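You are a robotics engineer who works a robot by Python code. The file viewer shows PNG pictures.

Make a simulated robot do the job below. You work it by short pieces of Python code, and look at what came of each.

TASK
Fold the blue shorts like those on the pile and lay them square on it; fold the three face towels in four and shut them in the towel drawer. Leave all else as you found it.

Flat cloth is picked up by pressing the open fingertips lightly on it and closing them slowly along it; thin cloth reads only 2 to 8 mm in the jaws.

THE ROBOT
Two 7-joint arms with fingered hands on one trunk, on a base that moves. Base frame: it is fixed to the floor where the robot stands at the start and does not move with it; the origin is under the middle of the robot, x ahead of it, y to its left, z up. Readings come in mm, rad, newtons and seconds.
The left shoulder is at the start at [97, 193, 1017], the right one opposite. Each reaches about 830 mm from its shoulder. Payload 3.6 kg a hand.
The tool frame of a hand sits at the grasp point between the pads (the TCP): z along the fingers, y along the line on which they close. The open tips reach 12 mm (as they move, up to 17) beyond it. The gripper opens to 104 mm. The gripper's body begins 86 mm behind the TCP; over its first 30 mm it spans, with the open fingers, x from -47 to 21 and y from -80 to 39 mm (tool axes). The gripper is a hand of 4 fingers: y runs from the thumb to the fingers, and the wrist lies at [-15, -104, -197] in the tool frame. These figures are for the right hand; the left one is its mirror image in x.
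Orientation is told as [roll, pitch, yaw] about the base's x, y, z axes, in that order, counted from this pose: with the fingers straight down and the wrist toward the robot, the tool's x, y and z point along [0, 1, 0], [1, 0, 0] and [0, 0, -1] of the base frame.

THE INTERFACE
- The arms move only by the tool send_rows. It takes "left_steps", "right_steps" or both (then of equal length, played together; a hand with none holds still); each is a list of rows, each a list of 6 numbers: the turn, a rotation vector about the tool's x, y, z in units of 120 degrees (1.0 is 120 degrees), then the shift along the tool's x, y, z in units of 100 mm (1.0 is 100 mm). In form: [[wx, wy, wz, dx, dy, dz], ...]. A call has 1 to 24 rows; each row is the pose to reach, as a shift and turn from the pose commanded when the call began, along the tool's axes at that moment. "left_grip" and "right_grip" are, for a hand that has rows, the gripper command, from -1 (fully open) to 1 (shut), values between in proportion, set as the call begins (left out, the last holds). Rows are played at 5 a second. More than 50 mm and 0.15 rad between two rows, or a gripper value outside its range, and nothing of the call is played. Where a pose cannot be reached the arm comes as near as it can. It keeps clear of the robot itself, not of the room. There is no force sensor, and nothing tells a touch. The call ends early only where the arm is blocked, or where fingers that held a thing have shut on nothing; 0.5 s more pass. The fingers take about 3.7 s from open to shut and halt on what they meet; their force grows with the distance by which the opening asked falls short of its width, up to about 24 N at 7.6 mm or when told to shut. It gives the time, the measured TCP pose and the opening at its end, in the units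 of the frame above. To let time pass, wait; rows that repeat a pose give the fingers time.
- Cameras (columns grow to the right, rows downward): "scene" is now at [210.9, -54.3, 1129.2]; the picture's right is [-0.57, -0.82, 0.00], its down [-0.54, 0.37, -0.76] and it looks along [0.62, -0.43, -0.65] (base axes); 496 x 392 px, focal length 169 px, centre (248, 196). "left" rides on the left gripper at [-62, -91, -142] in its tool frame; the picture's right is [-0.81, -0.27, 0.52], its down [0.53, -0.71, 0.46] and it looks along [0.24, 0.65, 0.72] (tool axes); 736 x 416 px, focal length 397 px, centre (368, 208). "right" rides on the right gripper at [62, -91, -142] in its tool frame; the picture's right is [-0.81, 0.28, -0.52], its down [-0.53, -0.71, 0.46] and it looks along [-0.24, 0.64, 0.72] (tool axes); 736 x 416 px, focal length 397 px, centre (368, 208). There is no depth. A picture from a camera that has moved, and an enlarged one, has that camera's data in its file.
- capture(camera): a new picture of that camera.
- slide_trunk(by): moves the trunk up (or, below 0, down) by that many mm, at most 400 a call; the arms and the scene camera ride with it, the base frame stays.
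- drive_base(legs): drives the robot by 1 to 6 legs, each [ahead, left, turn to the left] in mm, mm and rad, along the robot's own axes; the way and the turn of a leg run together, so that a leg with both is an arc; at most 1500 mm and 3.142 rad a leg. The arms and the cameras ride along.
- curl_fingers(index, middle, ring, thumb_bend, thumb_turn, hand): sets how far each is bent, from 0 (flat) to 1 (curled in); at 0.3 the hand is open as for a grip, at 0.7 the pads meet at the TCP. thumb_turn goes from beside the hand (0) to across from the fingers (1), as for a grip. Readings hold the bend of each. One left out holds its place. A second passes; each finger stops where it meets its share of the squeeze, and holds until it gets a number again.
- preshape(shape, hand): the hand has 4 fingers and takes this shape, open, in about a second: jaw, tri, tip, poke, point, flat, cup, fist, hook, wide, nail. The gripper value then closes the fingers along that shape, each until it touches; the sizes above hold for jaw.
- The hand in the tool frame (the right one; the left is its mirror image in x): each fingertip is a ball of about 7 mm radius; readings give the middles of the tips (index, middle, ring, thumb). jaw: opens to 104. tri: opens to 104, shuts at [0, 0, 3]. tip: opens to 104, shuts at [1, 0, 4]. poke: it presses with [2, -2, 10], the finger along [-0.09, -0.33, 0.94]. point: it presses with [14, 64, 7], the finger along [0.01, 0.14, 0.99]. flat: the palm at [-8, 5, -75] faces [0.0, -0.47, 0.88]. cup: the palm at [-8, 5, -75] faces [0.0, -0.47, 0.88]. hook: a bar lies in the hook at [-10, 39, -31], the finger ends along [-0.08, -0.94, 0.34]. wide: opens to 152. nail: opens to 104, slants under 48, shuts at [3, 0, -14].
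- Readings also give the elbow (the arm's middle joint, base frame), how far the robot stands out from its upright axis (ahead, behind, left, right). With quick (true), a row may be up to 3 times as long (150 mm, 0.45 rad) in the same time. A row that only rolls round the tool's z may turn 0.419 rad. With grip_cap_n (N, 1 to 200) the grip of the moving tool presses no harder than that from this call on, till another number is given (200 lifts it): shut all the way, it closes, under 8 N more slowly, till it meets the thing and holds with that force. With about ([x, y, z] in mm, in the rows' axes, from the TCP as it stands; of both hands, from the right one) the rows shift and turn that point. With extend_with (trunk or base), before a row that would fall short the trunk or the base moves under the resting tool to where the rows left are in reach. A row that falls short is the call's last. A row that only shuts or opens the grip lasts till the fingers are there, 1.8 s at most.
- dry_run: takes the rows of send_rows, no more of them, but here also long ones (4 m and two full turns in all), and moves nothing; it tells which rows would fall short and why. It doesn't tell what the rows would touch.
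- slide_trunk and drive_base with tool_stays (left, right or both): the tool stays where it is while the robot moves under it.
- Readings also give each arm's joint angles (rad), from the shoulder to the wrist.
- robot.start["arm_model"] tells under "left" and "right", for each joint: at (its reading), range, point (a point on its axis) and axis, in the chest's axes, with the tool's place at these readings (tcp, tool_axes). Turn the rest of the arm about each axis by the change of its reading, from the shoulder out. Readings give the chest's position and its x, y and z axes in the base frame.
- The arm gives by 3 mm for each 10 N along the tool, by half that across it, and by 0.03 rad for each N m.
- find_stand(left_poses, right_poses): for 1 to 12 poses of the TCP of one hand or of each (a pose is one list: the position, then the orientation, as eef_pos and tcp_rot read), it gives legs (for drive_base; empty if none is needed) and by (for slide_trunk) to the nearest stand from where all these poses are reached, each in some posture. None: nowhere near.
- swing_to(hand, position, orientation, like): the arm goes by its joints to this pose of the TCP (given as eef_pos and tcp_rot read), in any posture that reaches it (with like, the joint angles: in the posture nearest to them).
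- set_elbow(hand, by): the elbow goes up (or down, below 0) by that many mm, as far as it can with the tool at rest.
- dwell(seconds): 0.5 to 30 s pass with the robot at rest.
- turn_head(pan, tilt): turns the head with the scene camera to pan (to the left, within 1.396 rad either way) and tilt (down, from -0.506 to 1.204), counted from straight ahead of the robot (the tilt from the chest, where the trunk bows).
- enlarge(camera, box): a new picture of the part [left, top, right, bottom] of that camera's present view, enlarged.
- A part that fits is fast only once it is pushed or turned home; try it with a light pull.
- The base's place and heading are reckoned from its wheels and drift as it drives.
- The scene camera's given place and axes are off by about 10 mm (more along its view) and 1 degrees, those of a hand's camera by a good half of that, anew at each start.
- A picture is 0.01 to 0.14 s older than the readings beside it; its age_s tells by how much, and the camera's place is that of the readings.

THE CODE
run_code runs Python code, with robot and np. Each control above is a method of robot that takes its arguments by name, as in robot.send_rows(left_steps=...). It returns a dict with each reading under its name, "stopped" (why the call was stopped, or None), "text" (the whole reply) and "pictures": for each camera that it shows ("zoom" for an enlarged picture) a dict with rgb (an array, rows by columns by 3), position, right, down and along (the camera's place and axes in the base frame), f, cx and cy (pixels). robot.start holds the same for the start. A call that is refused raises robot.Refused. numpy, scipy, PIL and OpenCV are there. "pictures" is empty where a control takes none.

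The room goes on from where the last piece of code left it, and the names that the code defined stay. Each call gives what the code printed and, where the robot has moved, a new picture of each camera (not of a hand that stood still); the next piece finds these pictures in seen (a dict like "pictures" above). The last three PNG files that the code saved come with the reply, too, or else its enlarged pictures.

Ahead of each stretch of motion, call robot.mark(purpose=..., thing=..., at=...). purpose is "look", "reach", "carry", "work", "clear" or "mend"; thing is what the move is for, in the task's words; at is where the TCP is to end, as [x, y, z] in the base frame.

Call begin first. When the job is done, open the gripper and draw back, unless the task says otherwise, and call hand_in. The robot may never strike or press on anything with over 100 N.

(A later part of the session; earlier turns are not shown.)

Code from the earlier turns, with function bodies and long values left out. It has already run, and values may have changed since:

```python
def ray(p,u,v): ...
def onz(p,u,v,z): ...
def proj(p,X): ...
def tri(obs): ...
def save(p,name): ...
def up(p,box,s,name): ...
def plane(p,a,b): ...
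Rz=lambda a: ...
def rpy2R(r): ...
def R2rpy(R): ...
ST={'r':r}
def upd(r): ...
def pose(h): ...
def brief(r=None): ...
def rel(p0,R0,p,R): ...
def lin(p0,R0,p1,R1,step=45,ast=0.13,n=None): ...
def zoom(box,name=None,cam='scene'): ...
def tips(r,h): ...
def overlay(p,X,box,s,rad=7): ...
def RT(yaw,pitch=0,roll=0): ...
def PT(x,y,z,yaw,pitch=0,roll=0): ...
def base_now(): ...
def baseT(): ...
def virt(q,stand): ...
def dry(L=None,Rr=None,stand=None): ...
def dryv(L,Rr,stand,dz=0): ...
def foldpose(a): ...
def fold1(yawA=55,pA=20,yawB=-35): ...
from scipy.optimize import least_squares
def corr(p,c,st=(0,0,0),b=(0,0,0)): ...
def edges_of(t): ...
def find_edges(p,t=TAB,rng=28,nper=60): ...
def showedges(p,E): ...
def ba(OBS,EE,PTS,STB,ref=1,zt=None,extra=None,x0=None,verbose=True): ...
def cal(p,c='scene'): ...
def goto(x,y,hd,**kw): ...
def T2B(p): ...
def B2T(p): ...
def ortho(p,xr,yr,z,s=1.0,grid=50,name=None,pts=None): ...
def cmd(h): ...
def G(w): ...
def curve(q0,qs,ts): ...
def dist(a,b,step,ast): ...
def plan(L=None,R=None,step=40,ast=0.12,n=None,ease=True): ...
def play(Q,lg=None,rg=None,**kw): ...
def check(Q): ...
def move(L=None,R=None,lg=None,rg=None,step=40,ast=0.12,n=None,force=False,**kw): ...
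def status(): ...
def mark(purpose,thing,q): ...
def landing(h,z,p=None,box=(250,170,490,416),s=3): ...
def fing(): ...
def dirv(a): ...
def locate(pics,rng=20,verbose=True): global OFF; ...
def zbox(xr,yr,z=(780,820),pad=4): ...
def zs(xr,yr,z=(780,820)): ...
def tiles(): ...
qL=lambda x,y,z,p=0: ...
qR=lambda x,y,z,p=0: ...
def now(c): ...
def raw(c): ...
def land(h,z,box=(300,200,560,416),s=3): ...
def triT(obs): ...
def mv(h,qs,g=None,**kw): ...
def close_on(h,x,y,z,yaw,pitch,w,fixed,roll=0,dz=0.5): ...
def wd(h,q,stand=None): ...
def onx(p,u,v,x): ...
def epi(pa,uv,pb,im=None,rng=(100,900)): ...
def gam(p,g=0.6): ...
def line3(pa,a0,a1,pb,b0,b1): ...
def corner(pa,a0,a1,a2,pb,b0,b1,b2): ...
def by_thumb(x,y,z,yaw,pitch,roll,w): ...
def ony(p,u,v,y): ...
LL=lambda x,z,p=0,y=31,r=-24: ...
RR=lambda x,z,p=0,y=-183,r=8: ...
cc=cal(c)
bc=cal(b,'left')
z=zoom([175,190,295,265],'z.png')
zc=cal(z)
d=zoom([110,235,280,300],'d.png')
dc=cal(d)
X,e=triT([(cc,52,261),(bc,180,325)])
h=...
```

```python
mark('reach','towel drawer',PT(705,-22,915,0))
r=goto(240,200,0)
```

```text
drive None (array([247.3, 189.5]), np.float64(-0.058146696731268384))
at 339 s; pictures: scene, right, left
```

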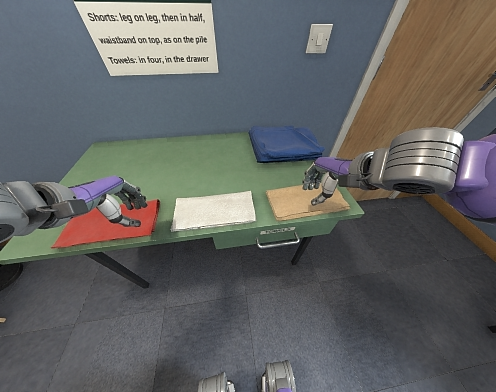

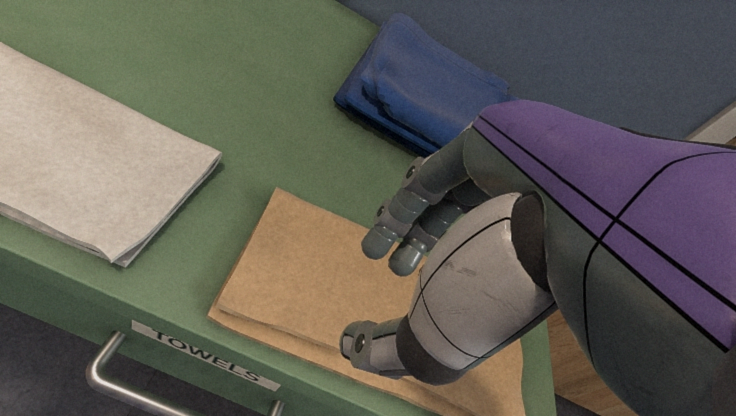

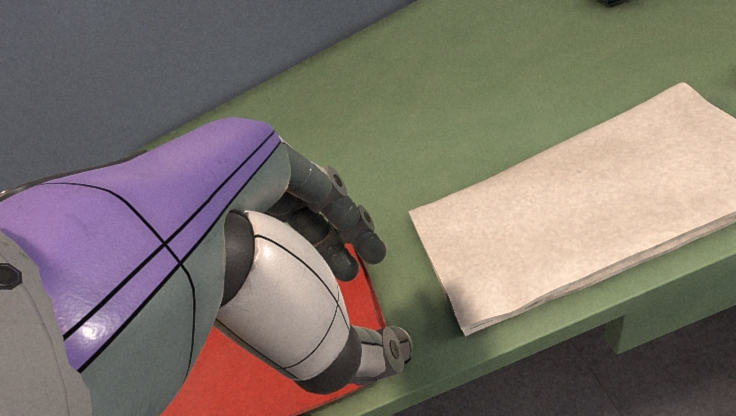

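```python
T_=[cal(zoom(b)) for b in ([0,110,220,300],[180,110,400,300])]
locate(T_); print(baseT()); status()
ortho(T_,(680,1320),(-280,850),783,s=0.9,name='o.png')
d=zoom([205,205,345,275],'d.png'); dc=cal(d)
e_=zoom([60,300,320,416],'e.png','right'); ec=cal(e_,'right')
```

```text
locate [-1.9  8.3  0.3] {'back': 64, 'right': 13, 'left': 29, 'front': 69} med 1.15
locate [ 0.7 -0.2  0.1] {'back': 13, 'right': 12, 'left': 33, 'front': 71} med 0.61
(array([246.9, 192.2]), np.float64(0.35223293684132173))
left: T[707.5 394.7 914.9] err[0. 0. 0.] w=33.4 tipz[915.3 910.3 911.  909.3] elbow[ 408.7  673.9 1049. ]
right: T[709.7 -25.  914.8] err[0. 0. 0.] w=32.1 tipz[914.4 911.8 912.2 909.7] elbow[ 414.7 -299.5 1115. ]
at 339 s; pictures: o.png, d.png, e.png
```

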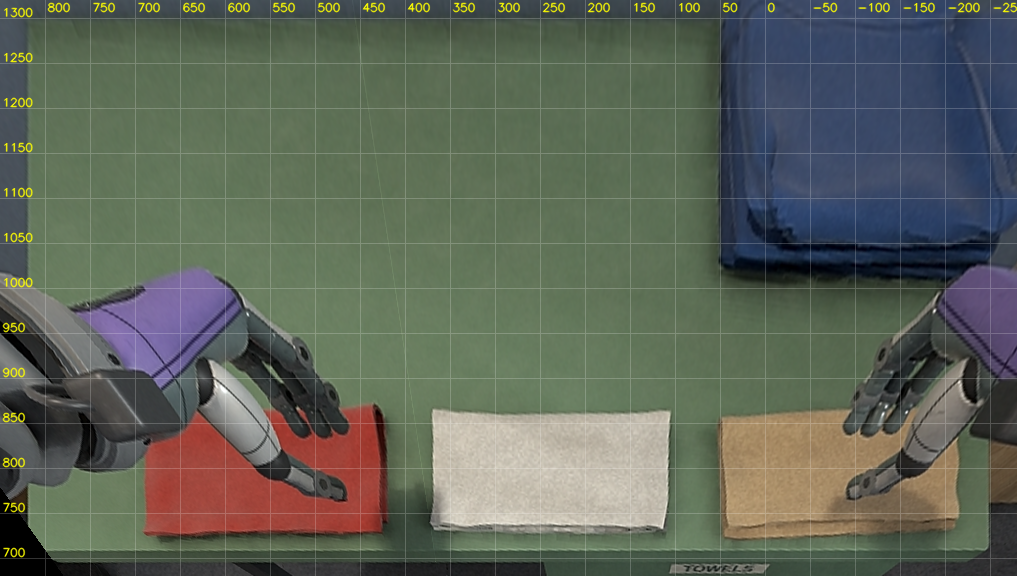

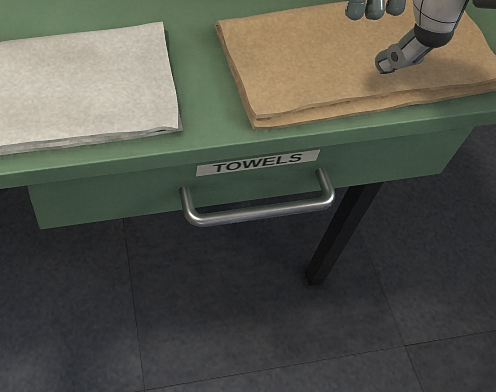

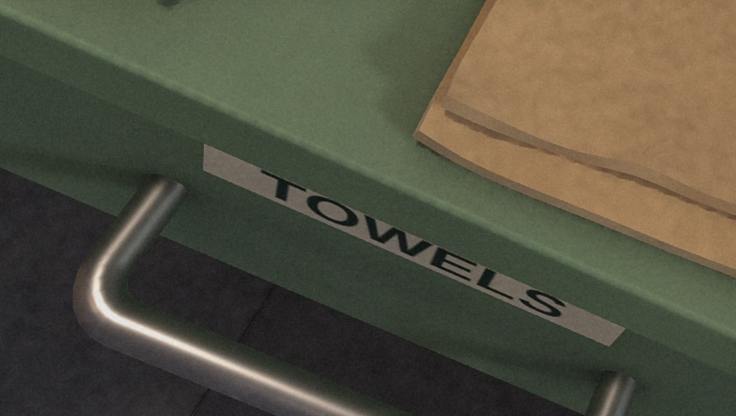

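```python
for a_,b_ in [((197,177),(204,170)),((316,161),(608,346)),((185,190),(169,187)),((320,172),(618,382)),((193,222),(80,316))]:
    print(triT([(dc,*a_),(ec,*b_)]))
```

```text
(array([716.7,  95.5, 720.9]), [0.9, 0.9])
(array([718. , -23.6, 718. ]), [0.7, 0.7])
(array([717.3, 105.7, 696.5]), [0.7, 0.7])
(array([718.6, -33.9, 692.3]), [0.3, 0.3])
(array([681.5, 104.1, 698.4]), [0.6, 0.6])
at 339 s; pictures: none, as the robot has not moved
```

```python
Rw=[PT(684,10,845,0,10,4),PT(658,40,768,0,32),PT(656,46,720,0,48),PT(685,46,693.5,0,48)]
print([round(wd('right',q)) for q in Rw])
mark('reach','towel drawer',Rw[-1])
r=mv('right',Rw,G(40),step=30)
```

```text
[252, 290, 377, 411]
left: T[707.5 394.5 915. ] err[0. 0. 0.] w=33.4 tipz[915.4 910.4 911.1 909.4] elbow[ 408.7  673.9 1048. ]
right: T[685.2  46.2 693. ] err[ 0.2  0.2 -0.5] w=38.7 tipz[710.9 710.6 712.5 670.3] elbow[ 453.4 -196.6  924. ]
at 342 s; pictures: scene, right
```

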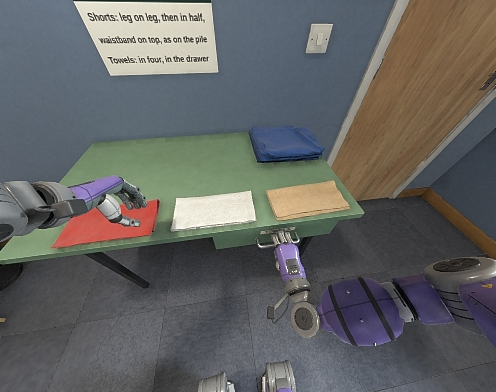

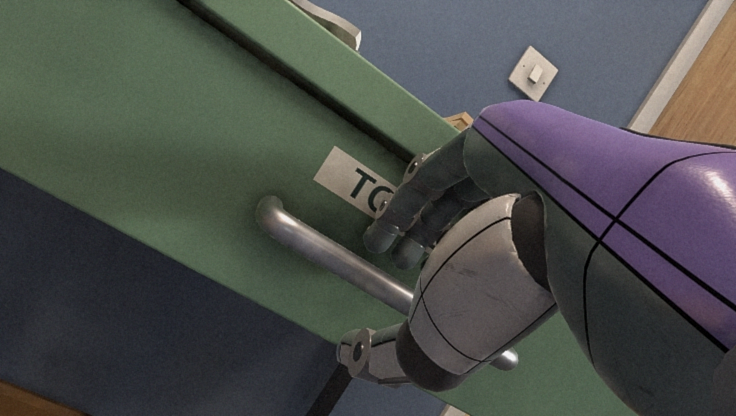

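```python
mark('work','towel drawer',PT(460,46,693.5,0,48))
r=mv('right',[PT(685,46,693.5,0,48)],1,n=7,grip_cap_n=20)
print(r['right_width'],r['right_fingertips'])
if 6<r['right_width']<20:
    r=mv('right',[PT(460,46,693.5,0,48)],step=18)
    print(r['right_width'],r['right_fingertips'])
```

```text
left: T[708.  394.6 914.7] err[0. 0. 0.] w=33.4 tipz[915.1 910.1 910.8 909.1] elbow[ 408.7  673.9 1048. ]
right: T[686.7  46.  691.5] err[ 1.7 -0.  -2. ] w=5.2 tipz[697.  695.9 701.1 684.6] elbow[ 453.4 -196.6  924. ]
5.2 [[5.1, 10.3, 3.1], [-11.4, 9.8, 4.3], [-28.4, 12.8, -0.1], [-0.4, -8.2, 1.2]]
at 345 s; pictures: scene, right
```

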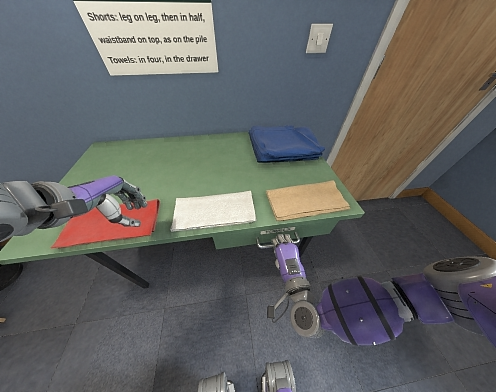

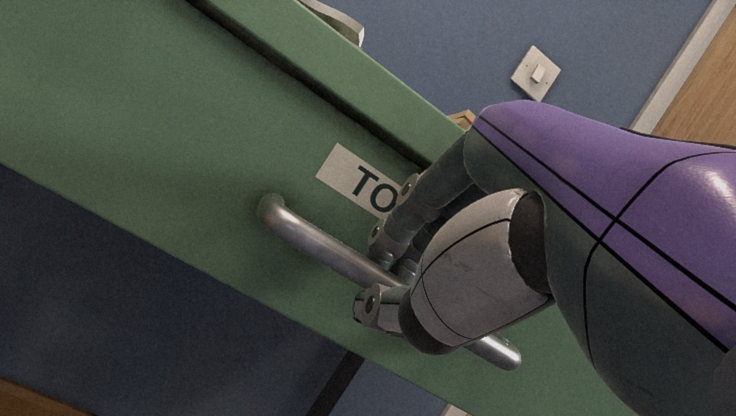

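```python
r=mv('right',[PT(460,46,693,0,48)],step=18)
print(r['right_width'],r['right_fingertips'])
```

```text
left: T[707.9 394.5 914.8] err[0. 0. 0.] w=33.4 tipz[915.2 910.2 910.9 909.2] elbow[ 408.7  673.9 1048. ]
right: T[461.6  45.9 691.1] err[ 1.6 -0.1 -1.9] w=5.0 tipz[695.  695.6 701.1 684.2] elbow[ 309.1 -208.7  896. ]
5.0 [[6.7, 8.7, 3.7], [-11.3, 9.6, 3.9], [-28.3, 12.7, -0.7], [-0.4, -8.2, 1.2]]
at 349 s; pictures: scene, right
```

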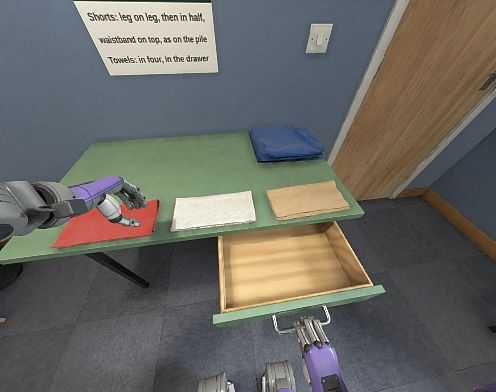

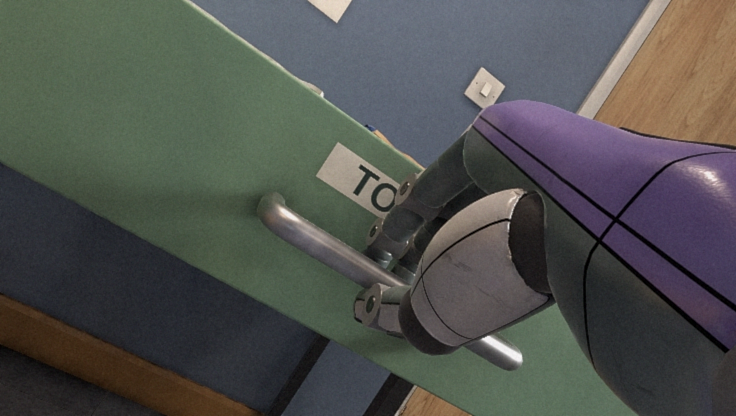

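```python
d=zoom([200,205,395,345],'d.png'); dc=cal(d)
```

```text
at 349 s; pictures: d.png
```

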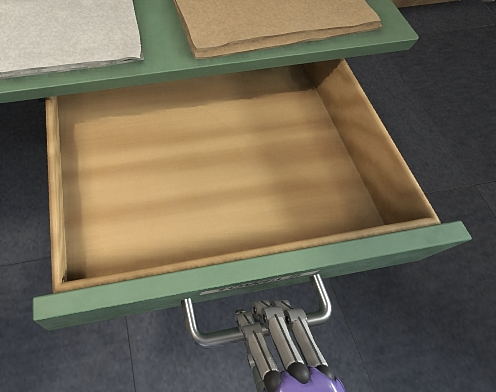

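```python
print('front top L',onx(dc,34,321,493),'R',onx(dc,471,239,493),'bottom L',onx(dc,48,330,493))
for zt in (735,745):
    print(zt,[B2T(onz(dc,u,v,zt)).round() for u,v in [(33,298),(461,221),(53,290),(62,283),(429,218),(440,222),(46,98),(55,98),(341,60)]])
for zf in (655,662,670):
    print(zf,[B2T(onz(dc,u,v,zf)).round() for u,v in [(316,88),(74,124),(384,223),(68,278)]])
dd=zoom([300,212,360,260],'d2.png'); de=zoom([205,225,265,272],'d3.png'); df=zoom([205,285,265,332],'d4.png')
```

```text
front top L [493.  250.8 754.6] R [ 493.  -169.7  764.9] bottom L [493.  250.  659.9]
735 [array([513., 254., 735.]), array([ 513., -193.,  735.]), array([516., 235., 735.]), array([521., 226., 735.]), array([ 521., -162.,  735.]), array([ 516., -171.,  735.]), array([722., 235., 735.]), array([720., 224., 735.]), array([ 721., -165.,  735.])]
745 [array([511., 253., 745.]), array([ 512., -186.,  745.]), array([515., 234., 745.]), array([519., 226., 745.]), array([ 519., -155.,  745.]), array([ 514., -164.,  745.]), array([716., 234., 745.]), array([714., 223., 745.]), array([ 715., -158.,  745.])]
655 [array([ 724., -160.,  655.]), array([720., 206., 655.]), array([ 536., -159.,  655.]), array([537., 227., 655.])]
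662 [array([ 720., -156.,  662.]), array([717., 206., 662.]), array([ 535., -155.,  662.]), array([536., 226., 662.])]
670 [array([ 716., -151.,  670.]), array([713., 205., 670.]), array([ 534., -150.,  670.]), array([534., 225., 670.])]
at 349 s; pictures: d2.png, d3.png, d4.png
```

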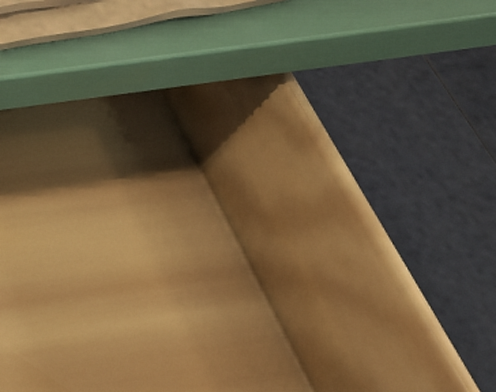

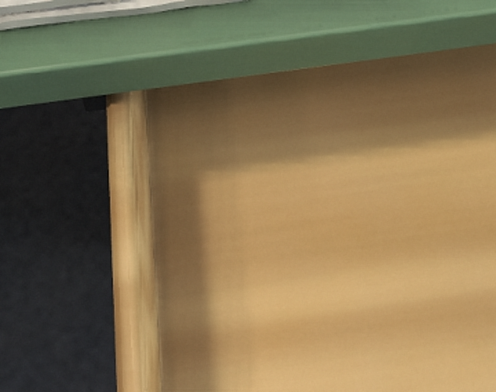

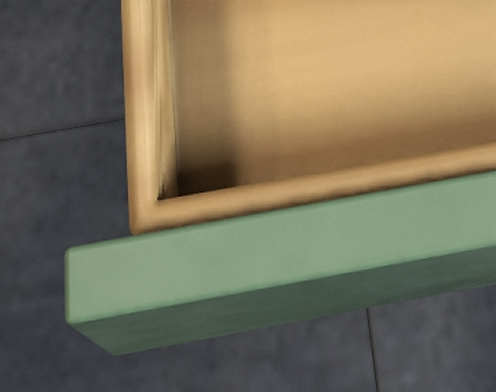

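```python
pl=now('left'); save(gam(pl,0.7),'l.png')
z=zoom([170,330,350,392],'k.png')
Q=plan(R=[PT(370,46,693,0,48)],step=12); print(check(Q))
print(ST['r']['right_joint angles'], ST['r']['stands out'])
zc=cal(z)
for h in (450,500,550,600): print(h,B2T(onz(zc,300,85,h)).round())
```

```text
right hand would fall short: row 8, 9 (row 8: the arm would meet the robot's body; short by 8.0 mm and 0.0 rad; no clear posture reaches the last pose from here; it does with the base 0.0 mm ahead and 100.0 to the left; it does with the tool turned by [0.175, 0.14, 0.14] rad about the base axes
[0.508, 0.817, -1.782, 1.92, -1.588, -1.742, 2.037] [520.0, 270.0, 560.0, 470.0]
450 [633.  15. 450.]
500 [621.  26. 500.]
550 [609.  36. 550.]
600 [597.  47. 600.]
at 349 s; pictures: scene, l.png, k.png
```

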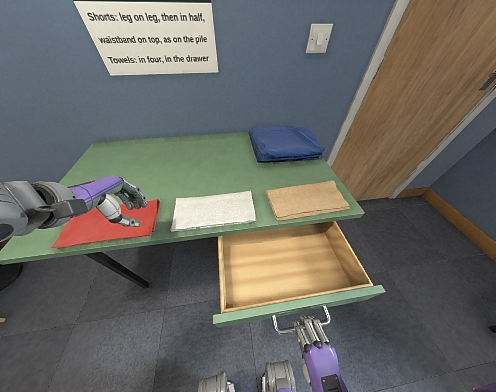

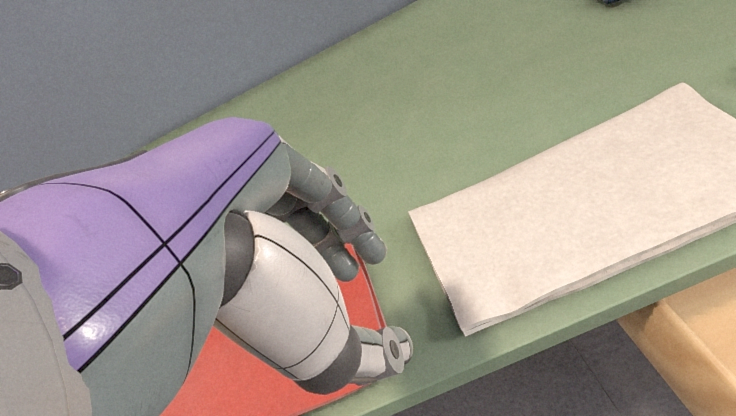

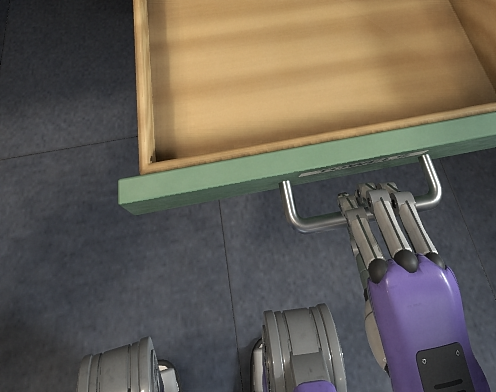

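```python
print(B2T(zc['position']))
for h in (450,500,550,600,650,700,750): print(h,B2T(onz(zc,298,306,h)).round(),B2T(onz(zc,120,342,h)).round())
for xx in (400,390,380):
    print(xx,check(plan(R=[PT(xx,46,693,0,48)],step=12))[:150])
print(check(plan(R=[PT(370,46,693,0,38)],step=12))[:200])
```

```text
[ 443.8  182.2 1230.4]
450 [395.  84. 450.] [396. 296. 450.]
500 [398.  90. 500.] [399. 289. 500.]
550 [401.  97. 550.] [403. 281. 550.]
600 [404. 103. 600.] [406. 274. 600.]
650 [407. 109. 650.] [409. 267. 650.]
700 [410. 115. 700.] [412. 259. 700.]
750 [413. 122. 750.] [415. 252. 750.]
400 every row is in reach
390 every row is in reach
380 right hand would fall short: row 8 (row 8: the arm would meet the robot's body; short by 4.0 mm and 0.0 rad; no clear posture reaches the last pose fr
every row is in reach
at 349 s; pictures: scene
```

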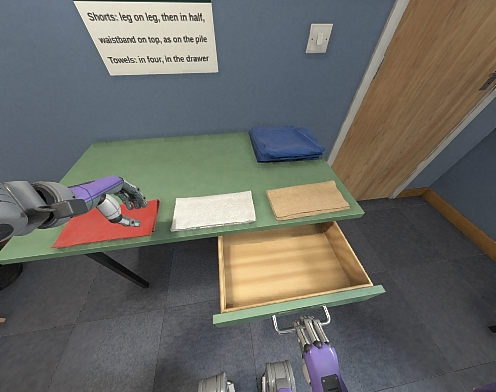

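```python
mark('work','towel drawer',PT(394,46,693,0,47))
r=mv('right',[PT(394,46,692.5,0,47)],step=10)
print(r['right_width'],r['right_fingertips'])
```

```text
left: T[707.7 394.5 914.7] err[0. 0. 0.] w=33.4 tipz[915.1 910.1 910.8 909.1] elbow[ 408.7  673.9 1049. ]
right: T[395.9  45.9 690.7] err[ 1.9 -0.1 -1.8] w=5.0 tipz[694.5 695.1 700.6 684.2] elbow[ 254.2 -203.8  902. ]
5.0 [[6.7, 8.7, 3.7], [-11.3, 9.6, 3.9], [-28.3, 12.7, -0.7], [-0.4, -7.4, 1.6]]
at 351 s; pictures: scene, right
```

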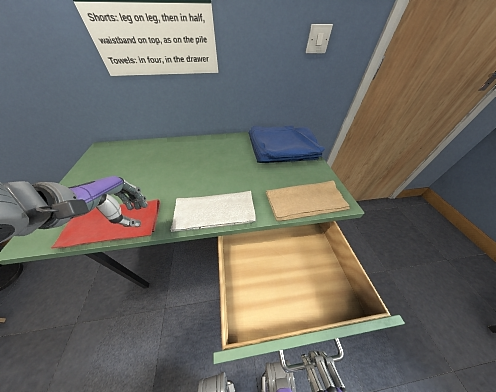

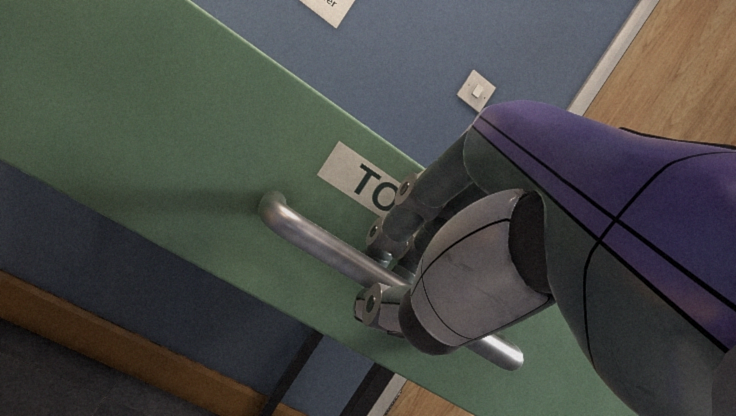

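```python
zt=cal(zoom(zbox((700,880),(-230,70))))
ortho(zt,(690,890),(-250,100),787,s=2.2,name='o.png')
Rw=[PT(379,38,712,3,48),PT(390,12,785,15,48),PT(500,-30,842,45,38),PT(670,-65,882,75,15),PT(775,-78,868,90,2),PT(788,-79,835,92,0)]
print([round(wd('right',q)) for q in Rw]); Q=plan(R=Rw,step=40); print(len(Q['right']),check(Q))
```

```text
[398, 327, 274, 397, 509, 527]
18 right hand would fall short: row 11, 12, 13, 14, 15, 16, 17, 18 (row 11: joint 2, 7 at its end (1 is at the shoulder); short by 7.0 mm and 0.017 rad; another posture of the arm reaches the last pose
at 351 s; pictures: scene, o.png
```

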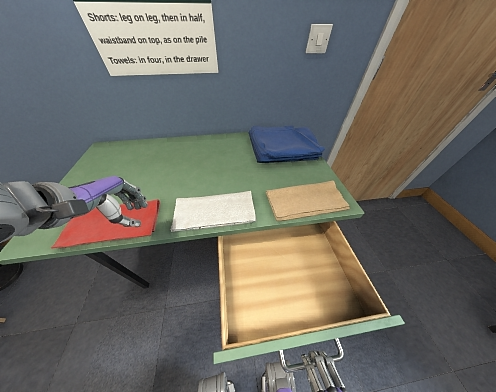

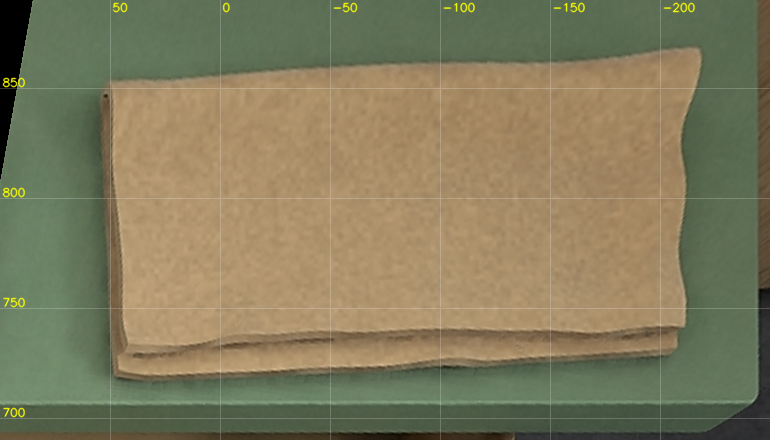

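```python
print(ST['r']['right_joint angles'])
am=robot.start['arm_model']['right']; print(am)
cands={
'A':[PT(379,38,712,0,48),PT(392,25,790,0,48),PT(520,-10,835,0,38),PT(680,-50,875,35,15),PT(770,-75,872,80,2),PT(788,-79,835,92,0)],
'B':[PT(379,38,712,3,48),PT(395,10,790,15,45),PT(520,-40,835,45,20),PT(670,-65,870,75,0),PT(775,-78,868,90,0),PT(788,-79,835,92,0)],
'C':[PT(379,38,712,3,48),PT(395,0,790,10,45),PT(520,-90,835,30,25),PT(670,-100,870,65,5),PT(775,-82,868,88,0),PT(788,-79,835,92,0)],
'D':[PT(379,38,712,0,48),PT(395,30,790,0,45),PT(540,20,830,10,25),PT(690,-30,870,50,5),PT(775,-72,868,85,0),PT(788,-79,835,92,0)]}
for k,Rw in cands.items():
    Q=plan(R=Rw,step=40); print(k,[round(wd('right',q)) for q in Rw],len(Q['right']),check(Q)[:250])
```

```text
[0.26, 0.796, -1.67, 1.843, -1.754, -1.752, 2.066]
{'at': [0.78802, 2.30296, -0.6545, 2.45289, 0.7669, -0.32638, 1.40516], 'range': [[-1.15192, 2.96706], [-0.40143, 2.56563], [-2.56563, 2.56563], [0.03491, 2.51327], [-2.86234, 2.86234], [-2.00713, 2.00713], [-3.00197, 3.00197]], 'point': [[20.0, -124.6, 0.0], [20.0, -192.6, 0.0], [-24.4, -262.2, 44.1], [-102.2, -436.5, 154.2], [-5.8, -430.4, 149.1], [175.4, -368.6, 108.1], [228.3, -368.6, 93.0]], 'axis': [[0.0, -1.0, 0.0], [-0.7052, 0.0, -0.709], [-0.4739, -0.7438, 0.4714], [0.0109, 0.5303, 0.8477], [0.9255, 0.3156, -0.2093], [0.2705, -0.1641, 0.9486], [0.9616, -0.0008, -0.2743]], 'slides': [False, False, False, False, False, False, False], 'tcp': [377.7, -353.8, 13.7], 'tool_axes': [[0.0005, 1.0, -0.0009], [0.7978, 0.0001, 0.6029], [0.6029, -0.0011, -0.7978]]}
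A [398, 322, 206, 299, 485, 527] 23 right hand would fall short: row 3, 4, 5, 6, 7, 8, 9, 10, 11, 12, 13, 14, 15, 16, 17, 18, 19, 20, 21, 22, 23 (row 3: the arm would meet the robot's body; short by 29.0 mm and 0.0 rad; another posture of the arm reaches the last pose
B [398, 310, 240, 381, 506, 527] 19 right hand would fall short: row 3, 8, 9, 10, 11, 12, 13, 14, 15, 16, 17, 18, 19 (row 3: the arm would meet the robot's body; short by 25.0 mm and 0.07 rad; another posture of the arm reaches the last pose
C [398, 310, 256, 385, 504, 527] 19 right hand would fall short: row 3, 4, 5, 6, 7, 8, 9, 10, 11, 12, 13, 14, 15, 16, 17, 18, 19 (row 3: the arm would meet the robot's body; short by 27.0 mm and 0.035 rad; another posture of the arm reaches the last pose
D [398, 309, 174, 337, 496, 527] 21 right hand would fall short: row 3, 4, 5, 6, 7, 8, 9, 10, 11, 12, 13, 14, 15, 16, 17, 18, 19, 20, 21 (row 3: the arm would meet the robot's body; short by 32.0 mm and 0.017 rad; another posture of the arm reaches the last pose
at 351 s; pictures: scene
```

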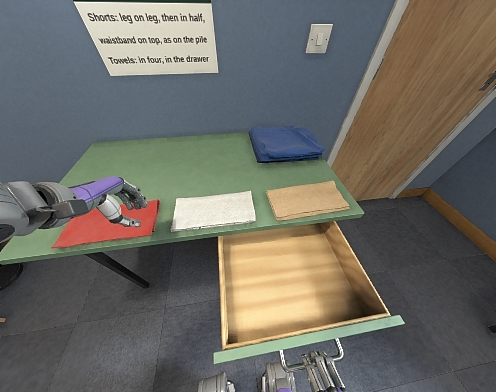

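```python
import time
from scipy.spatial.transform import Rotation as Rot
def FK(h,q):
    m=robot.start['arm_model'][h]; P=np.array(m['point'],float); A=np.array(m['axis'],float); d=np.array(q)-np.array(m['at'])
    R=np.eye(3); t=np.zeros(3); pts=[]
    for i in range(7):
        pts.append(R@P[i]+t)
        Ri=Rot.from_rotvec(A[i]/np.linalg.norm(A[i])*d[i]).as_matrix(); t=R@(P[i]-Ri@P[i])+t; R=R@Ri
    p=R@np.array(m['tcp'])+t; Rt=R@np.array(m['tool_axes']).T
    r=ST['r']; C=np.array(r['chest axes']).T; c=np.array(r['chest position'])
    return c+C@p,C@Rt,[c+C@x for x in pts]
p,R,pts=FK('right',ST['r']['right_joint angles']); print(p,pose('right')[0],np.round(R-pose('right')[1],2),pts[3],ST['r']['right_elbow'])
def IKs(h,q,n=40,seed=0):
    m=robot.start['arm_model'][h]; lo,hi=np.array(m['range']).T; rng=np.random.default_rng(seed); out=[]
    def f(x):
        p,R,_=FK(h,x); return np.r_[(p-q[0])/100,Rot.from_matrix(R@q[1].T).as_rotvec()]
    for i in range(n):
        s=least_squares(f,rng.uniform(lo*.8+hi*.2,lo*.2+hi*.8),bounds=(lo,hi),max_nfev=40)
        if s.cost<1e-5: out.append(np.r_[s.x,B2T(FK(h,s.x)[2][3])])
    return np.array(sorted(out,key=lambda v:v[-1]))
np.set_printoptions(precision=2,suppress=True,linewidth=160)
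print(IKs('right',PT(788,-79,835,92,0),25))
```

```text
[399.6 -83.6 690.5] [399.2 -83.3 690.7] [[ 0. -0.  0.]
 [-0.  0. -0.]
 [-0.  0.  0.]] [ 182.2 -270.5  902. ] [182.0, -271.0, 902.0]
[[   1.28    0.45   -0.03    1.21    1.08   -1.99   -1.45  535.14 -134.25  944.09]
 [   1.29    0.48   -0.09    1.21    1.14   -1.96   -1.43  532.56 -143.08  947.72]
 [   1.29    0.52   -0.15    1.21    1.21   -1.92   -1.41  530.11 -151.97  952.1 ]
 [   1.3     0.57   -0.23    1.21    1.29   -1.87   -1.4   527.11 -163.73  959.12]
 [   1.3     0.57   -0.23    1.21    1.29   -1.86   -1.4   527.09 -163.83  959.19]
 [   1.44    0.79   -0.69    1.21    1.65   -1.61   -1.37  519.54 -208.37 1004.37]
 [   1.5     0.83   -0.83    1.21    1.74   -1.54   -1.38  519.36 -216.71 1018.85]
 [   1.51    0.84   -0.86    1.21   -1.38    1.53    1.76  519.47 -217.79 1021.16]
 [   1.53    0.85   -0.9     1.21    1.78   -1.51   -1.38  519.5  -219.74 1025.17]
 [   1.55    0.86   -0.93    1.21    1.81   -1.5    -1.39  519.65 -221.38 1028.91]
 [   1.6     0.88   -1.02    1.21   -1.28    1.46    1.74  520.23 -224.75 1037.75]
 [   1.66    0.9    -1.13    1.21   -1.22    1.42    1.73  521.13 -228.05 1048.23]
 [   1.71    0.91   -1.23    1.21   -1.16    1.38    1.72  522.19 -230.35 1057.69]
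 [   1.81    0.93   -1.41    1.21    2.08   -1.32   -1.46  524.62 -233.02 1074.72]
 [   1.82    0.93   -1.43    1.21   -1.05    1.31    1.68  524.94 -233.1  1076.25]
 [   1.84    0.93   -1.45    1.21   -1.04    1.31    1.68  525.33 -233.28 1078.48]
 [   1.92    0.93   -1.6     1.21   -0.95    1.26    1.65  527.86 -233.65 1091.55]
 [  -0.83    2.31    0.84    1.21    2.67   -1.07   -1.73  547.35 -217.   1156.57]
 [  -0.75    2.37    0.65    1.21    2.84   -1.04   -1.83  555.33 -205.41 1174.33]
 [  -0.75    2.37    0.65    1.21    2.85   -1.04   -1.83  555.39 -205.32 1174.45]
 [  -0.69    2.44    0.47    1.21   -0.11    1.02    1.21  564.34 -190.35 1190.49]]
at 351 s; pictures: none, as the robot has not moved
```

```python
W0=[PT(379,38,712,3,48),PT(390,12,785,15,48)]
cands={
'A':W0+[PT(500,-30,822,20,42),PT(640,-60,850,25,15),PT(750,-75,872,65,2),PT(788,-79,835,92,0)],
'B':W0+[PT(500,-30,815,15,42),PT(640,-60,850,15,15),PT(750,-75,872,50,2),PT(788,-79,835,92,0)],
'C':W0+[PT(500,-30,822,25,38),PT(620,-60,850,35,8),PT(740,-75,872,70,-5),PT(788,-79,835,92,0)],
'D':W0+[PT(500,-50,815,20,35),PT(620,-90,845,25,5),PT(740,-85,872,60,-5),PT(788,-79,835,92,0)]}
for k,Rw in cands.items():
    Q=plan(R=Rw,step=40); print(k,[round(wd('right',q)) for q in Rw],len(Q['right']),check(Q)[:250])
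```

```text
A [398, 327, 260, 260, 439, 527] 22 right hand would fall short: row 8, 9, 10, 11 (row 8: joint 4 at its end (1 is at the shoulder); short by 12.0 mm and 0.035 rad; another posture of the arm reaches the last pose
B [398, 327, 259, 240, 410, 527] 23 right hand would fall short: row 8, 9, 10, 11, 12, 13, 14 (row 8: joint 4 at its end (1 is at the shoulder); short by 32.0 mm and 0.105 rad; another posture of the arm reaches the last pose
C [398, 327, 253, 267, 437, 527] 21 right hand would fall short: row 8, 9, 10, 11, 12 (row 8: joint 4 at its end (1 is at the shoulder); short by 18.0 mm and 0.087 rad; another posture of the arm reaches the last pose
D [398, 327, 251, 267, 425, 527] 22 right hand would fall short: row 8, 9, 10, 11, 12 (row 8: joint 4 at its end (1 is at the shoulder); short by 23.0 mm and 0.087 rad; another posture of the arm reaches the last pose
at 351 s; pictures: scene
```

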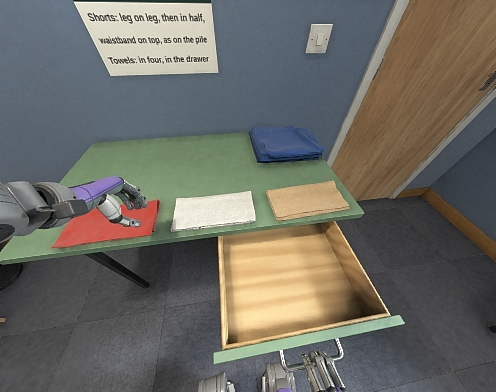

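```python
cands={
'A':W0+[PT(490,-70,808,20,42),PT(620,-115,828,28,15),PT(735,-100,862,62,0),PT(788,-79,835,92,0)],
'B':W0+[PT(490,-90,808,22,40),PT(620,-140,828,30,12),PT(735,-110,862,62,0),PT(788,-79,835,92,0)],
'C':W0+[PT(490,-50,805,25,42),PT(620,-90,822,35,15),PT(735,-90,860,65,0),PT(788,-79,835,92,0)]}
for k,Rw in cands.items():
    Q=plan(R=Rw,step=40); print(k,min(round(wd('right',q)) for q in Q['right']),len(Q['right']),check(Q)[:250])
```

```text
A 276 22 every row is in reach
B 291 22 every row is in reach
C 279 20 every row is in reach
at 351 s; pictures: scene
```

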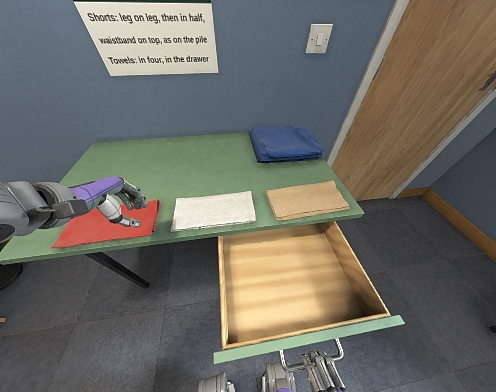

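```python
mark('clear','towel drawer',W0[1])
r=mv('right',[PT(392,46,695,0,47)],G(40),n=5)
Q=plan(R=cands['C'],step=36); c=check(Q); print(c,len(Q['right']))
if 'every row' in c and r['right_width']>30:
    k=7
    play({'right':Q['right'][:k]})
    mark('reach','tan face towel',cands['C'][-1])
    r=play({'right':Q['right'][k:]},rg=G(72))
    print(r['right_fingertips'],r['right_joint angles'])
```

```text
left: T[707.56 394.6  914.9 ] err[0. 0. 0.] w=33.4 tipz[915.3  910.28 910.99 909.32] elbow[ 408.72  673.93 1049.  ]
right: T[392.92  46.46 694.4 ] err[ 0.92  0.46 -0.6 ] w=41.5 tipz[711.62 711.61 715.33 671.24] elbow[ 252.02 -203.51  903.  ]
every row is in reach 21
left: T[707.46 394.57 914.9 ] err[0. 0. 0.] w=33.4 tipz[915.3  910.28 910.99 909.32] elbow[ 408.72  673.93 1049.  ]
right: T[494.44 -51.99 805.9 ] err[ 0.1  -0.17  0.22] w=41.5 tipz[821.01 820.89 824.71 784.51] elbow[ 321.95 -313.41 1126.  ]
left: T[707.56 394.6  915.  ] err[0. 0. 0.] w=33.4 tipz[915.4  910.38 911.09 909.42] elbow[ 408.72  673.93 1048.  ]
right: T[787.87 -78.58 834.5 ] err[-0.13  0.42 -0.5 ] w=69.6 tipz[830.9  831.15 834.4  831.18] elbow[ 550.48 -212.91 1162.  ]
[[6.4, 43.5, 3.8], [-10.5, 43.0, 3.6], [-28.1, 43.6, 0.4], [0.7, -43.9, 3.1]] [-0.799, 2.328, 0.766, 1.208, -0.4, 1.063, 1.368]
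at 358 s; pictures: scene, right
```

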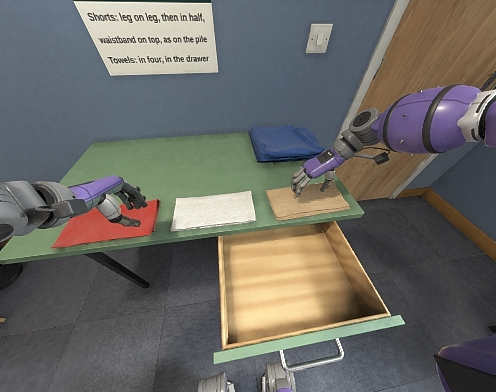

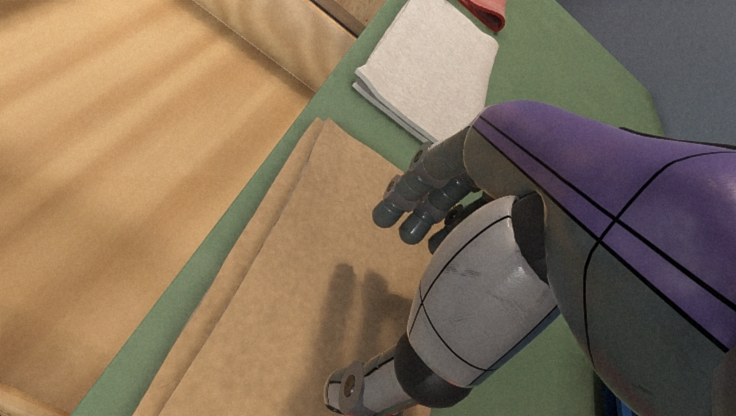

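```python
pr=now('right')
zz=zoom([170,0,400,130],'z.png','right'); zr=cal(zz,'right')
print('corner',B2T(onz(pr,318,118,783)))
for nm,Rw in {'rim':[PT(788,-83,795,92,0),PT(780,-85,860,92,0),PT(730,-110,915,91,-5),PT(640,-165,880,90,-15),PT(630,-180,815,90,-25),PT(632,-100,745,90,-35),PT(645,-30,690,90,-42)],
 'direct':[PT(788,-83,795,92,0),PT(780,-85,860,92,0),PT(730,-90,915,91,-5),PT(640,-100,880,90,-25),PT(630,-100,790,90,-40),PT(632,-70,735,90,-42),PT(645,-30,690,90,-42)]}.items():
    Q=plan(R=Rw,step=30); print(nm,min(round(wd('right',q)) for q in Q['right']),len(Q['right']),check(Q)[:250])
```

```text
corner [719.22  49.27 783.  ]
rim 370 20 every row is in reach
direct 342 18 every row is in reach
at 358 s; pictures: scene, z.png
```

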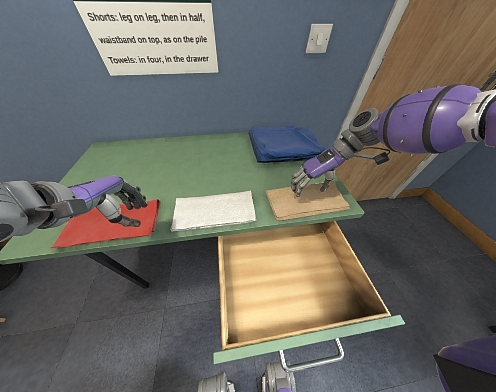

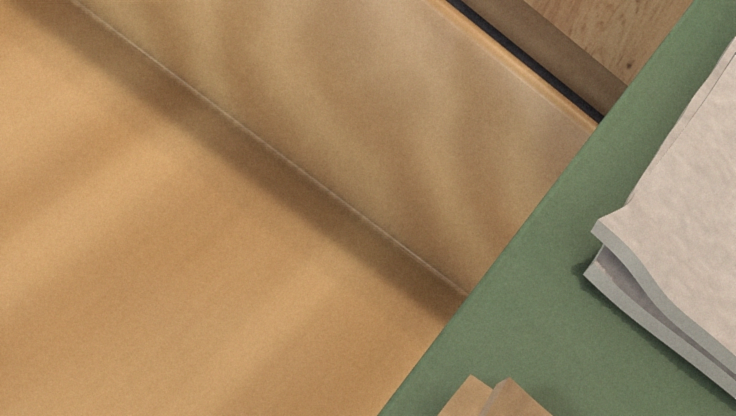

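```python
print([ony(zr,u,v,225).round(1) for u,v in [(78,0),(468,297),(430,0),(592,127)]])
print([B2T(onz(zr,u,v,779.5)).round(1) for u,v in [(380,416),(692,2)]])
mark('reach','tan face towel',PT(789,-83,794.5,92,0))
r=mv('right',[PT(789,-83,794.5,92,0)],n=4)
print(r['right_fingertips'])
```

```text
[array([534.5, 225. , 661.5]), array([700.1, 225. , 660.2]), array([640.3, 225. , 747.1]), array([704. , 225. , 748.3])]
[array([708. ,  25.7, 779.5]), array([707.1, 275.1, 779.5])]
left: T[707.17 394.78 915.1 ] err[0. 0. 0.] w=33.4 tipz[915.55 910.53 911.24 909.48] elbow[ 408.72  673.93 1048.  ]
right: T[789.36 -82.19 796.5 ] err[0.36 0.81 2.  ] w=69.8 tipz[792.97 793.96 796.55 793.09] elbow[ 558.56 -205.79 1139.  ]
[[6.4, 43.5, 3.8], [-11.4, 43.8, 2.9], [-28.1, 43.6, 0.4], [0.7, -43.9, 3.1]]
at 359 s; pictures: scene, right
```

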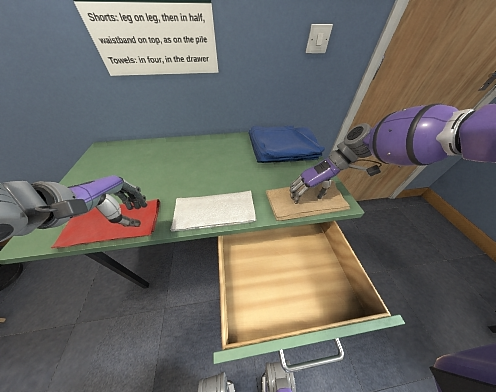

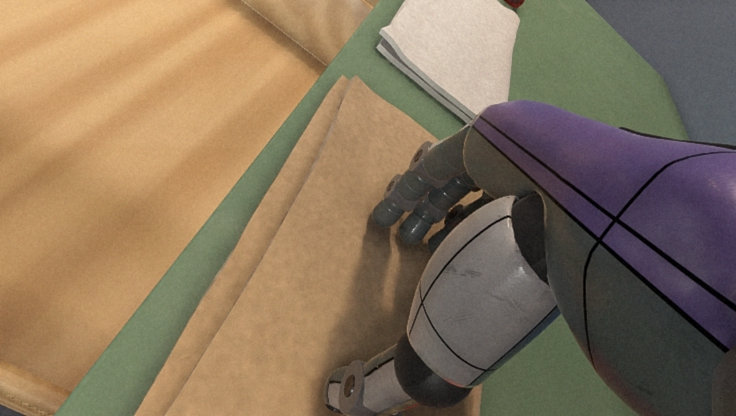

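```python
mark('work','tan face towel',PT(789,-83,795,92,0))
r=mv('right',[PT(789,-83,795,92,0)],1,n=12,grip_cap_n=14)
print(r['right_fingertips'])
z=zoom(zbox((700,880),(-230,70),(780,850)),'z.png')
```

```text
left: T[707.17 394.78 915.1 ] err[0. 0. 0.] w=33.4 tipz[915.55 910.53 911.24 909.48] elbow[ 408.72  673.93 1048.  ]
right: T[790.35 -82.26 798.  ] err[1.35 0.74 3.  ] w=0.9 tipz[793.78 794.29 798.39 794.24] elbow[ 558.56 -205.79 1140.  ]
[[6.1, 4.5, 4.2], [-10.8, 4.5, 3.8], [-27.3, 0.0, -0.2], [-0.9, -16.7, 3.7]]
at 365 s; pictures: scene, right, z.png
```

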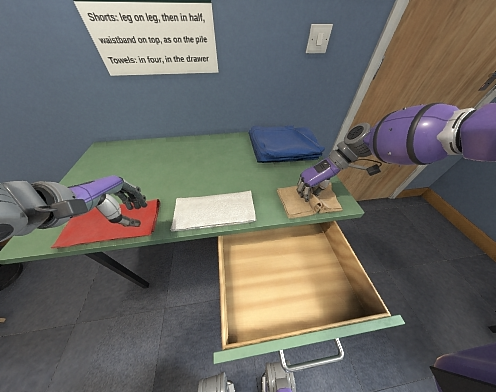

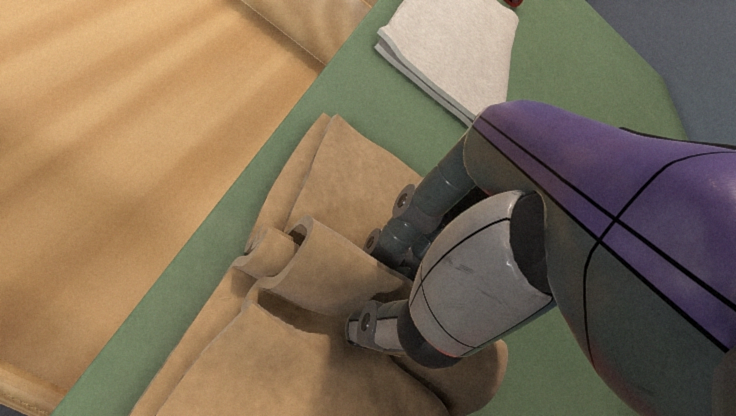

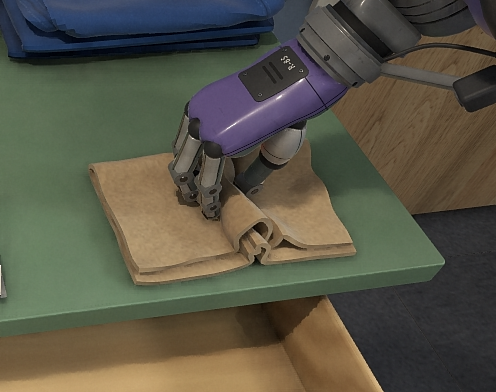

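```python
Rw=[PT(789,-83,830,92,0),PT(778,-88,890,92,0),PT(745,-105,922,91,-3)]
mark('work','tan face towel',Rw[-1])
r=mv('right',Rw,step=16)
print(r['right_fingertips'])
z=zoom(zbox((650,860),(-230,30),(780,960)),'z.png')
```

```text
left: T[707.62 394.73 914.8 ] err[0. 0. 0.] w=33.4 tipz[915.2  910.18 910.89 909.22] elbow[ 408.72  673.93 1049.  ]
right: T[ 745.01 -104.89  922.1 ] err[0.01 0.11 0.1 ] w=0.0 tipz[917.37 916.71 922.25 919.27] elbow[ 492.39 -249.52 1216.  ]
[[7.4, 4.9, 4.5], [-12.2, 5.3, 5.1], [-27.3, 0.0, -0.2], [-0.9, -16.7, 3.7]]
at 368 s; pictures: scene, right, z.png
```

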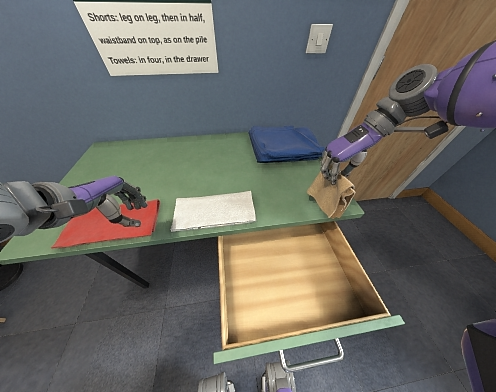

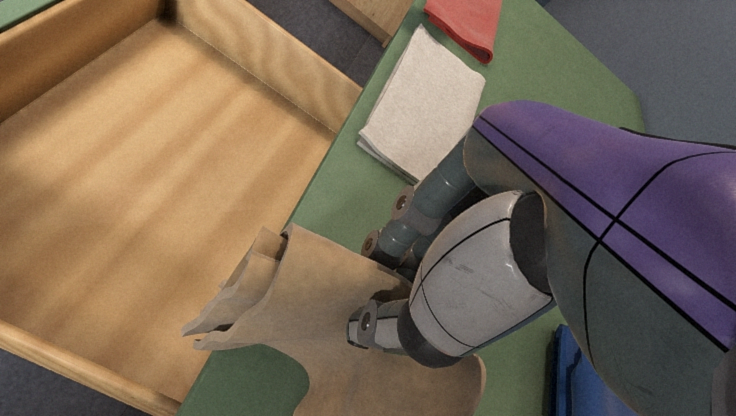

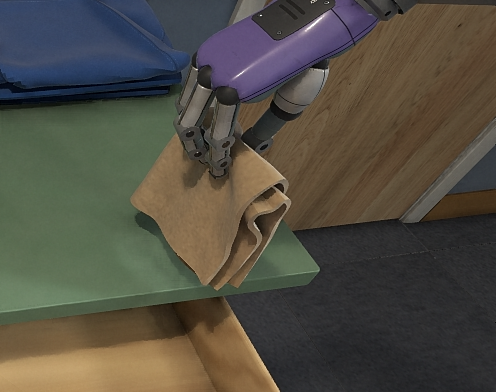

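```python
z=zoom([295,160,370,228],'z.png'); zc=cal(z)
a=zoom([160,200,520,416],'a.png','right'); ac=cal(a,'right')
```

```text
at 369 s; pictures: z.png, a.png
```

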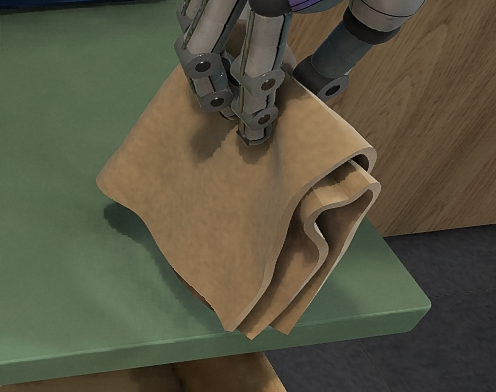

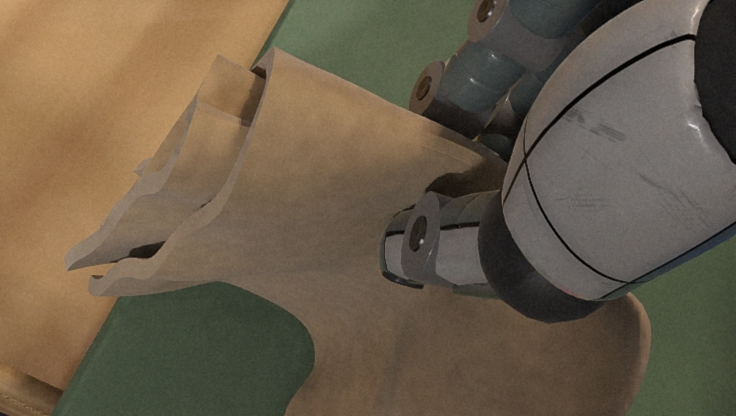

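```python
for h in (810,830,850,870): print(h,[B2T(onz(zc,u,v,h)).round() for u,v in [(98,183),(228,330),(250,338),(287,334)]])
print('crest near',triT([(zc,372,152),(ac,272,50)]),triT([(zc,378,186),(ac,218,56)]))
print('near corner',triT([(zc,287,334),(ac,67,266)]))
for h in (870,900,930): print(h,[B2T(onz(ac,u,v,h)).round() for u,v in [(645,305),(620,416),(285,416),(315,350)]])
pl=now('left'); save(pl,'l.png')
```

```text
810 [array([806., -78., 810.]), array([ 695., -106.,  810.]), array([ 689., -115.,  810.]), array([ 689., -135.,  810.])]
830 [array([789., -66., 830.]), array([683., -92., 830.]), array([ 677., -101.,  830.]), array([ 677., -120.,  830.])]
850 [array([772., -54., 850.]), array([671., -79., 850.]), array([666., -87., 850.]), array([ 665., -105.,  850.])]
870 [array([755., -41., 870.]), array([660., -65., 870.]), array([654., -73., 870.]), array([654., -90., 870.])]
crest near (array([ 690.16, -114.97,  945.4 ]), [0.0, 0.0]) (array([ 681.74, -116.88,  934.78]), [1.4, 1.4])
near corner (array([ 686.03, -134.91,  811.45]), [1.8, 1.8])
870 [array([851., -78., 870.]), array([ 847., -116.,  870.]), array([ 746., -156.,  870.]), array([ 747., -139.,  870.])]
900 [array([824., -95., 900.]), array([ 821., -126.,  900.]), array([ 735., -161.,  900.]), array([ 736., -147.,  900.])]
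930 [array([ 798., -111.,  930.]), array([ 795., -137.,  930.]), array([ 724., -166.,  930.]), array([ 725., -154.,  930.])]
at 369 s; pictures: l.png
```

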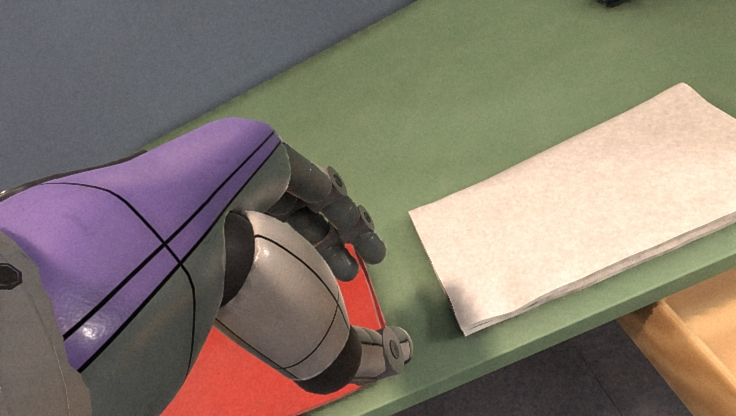

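```python
RW=[PT(645,-160,912,90,-8),PT(626,-212,862,90,-14),PT(626,-212,808,90,-20),PT(626,-150,786,90,-30),PT(628,-90,748,90,-40),PT(634,-46,708,90,-45),PT(645,-32,685,90,-46)]
Q=plan(R=RW,step=22); print(min(round(wd('right',q)) for q in Q['right']),len(Q['right']),check(Q)[:300])
print(ST['r']['right_joint angles'])
```

```text
360 23 every row is in reach
[-0.447, 2.161, 0.654, 1.48, -0.557, 1.127, 1.581]
at 369 s; pictures: scene
```

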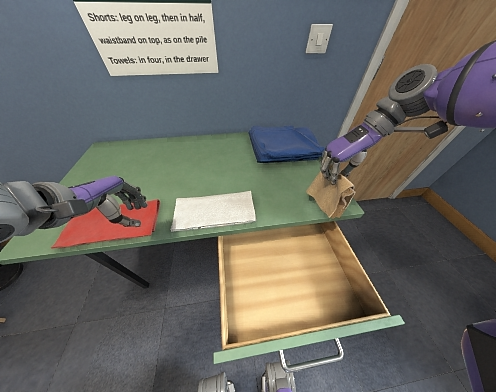

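```python
mark('carry','tan face towel',RW[-1])
r=mv('right',RW[:5],step=22)
z=zoom(zbox((540,720),(-220,0),(660,800)),'z.png')
```

```text
left: T[707.65 394.63 915.3 ] err[0. 0. 0.] w=33.4 tipz[915.75 910.73 911.44 909.68] elbow[ 409.66  674.26 1048.  ]
right: T[628.77 -89.39 748.1 ] err[0.77 0.61 0.1 ] w=0.0 tipz[743.42 743.42 748.34 757.74] elbow[ 552.5 -203.7 1189. ]
at 373 s; pictures: scene, right, z.png
```

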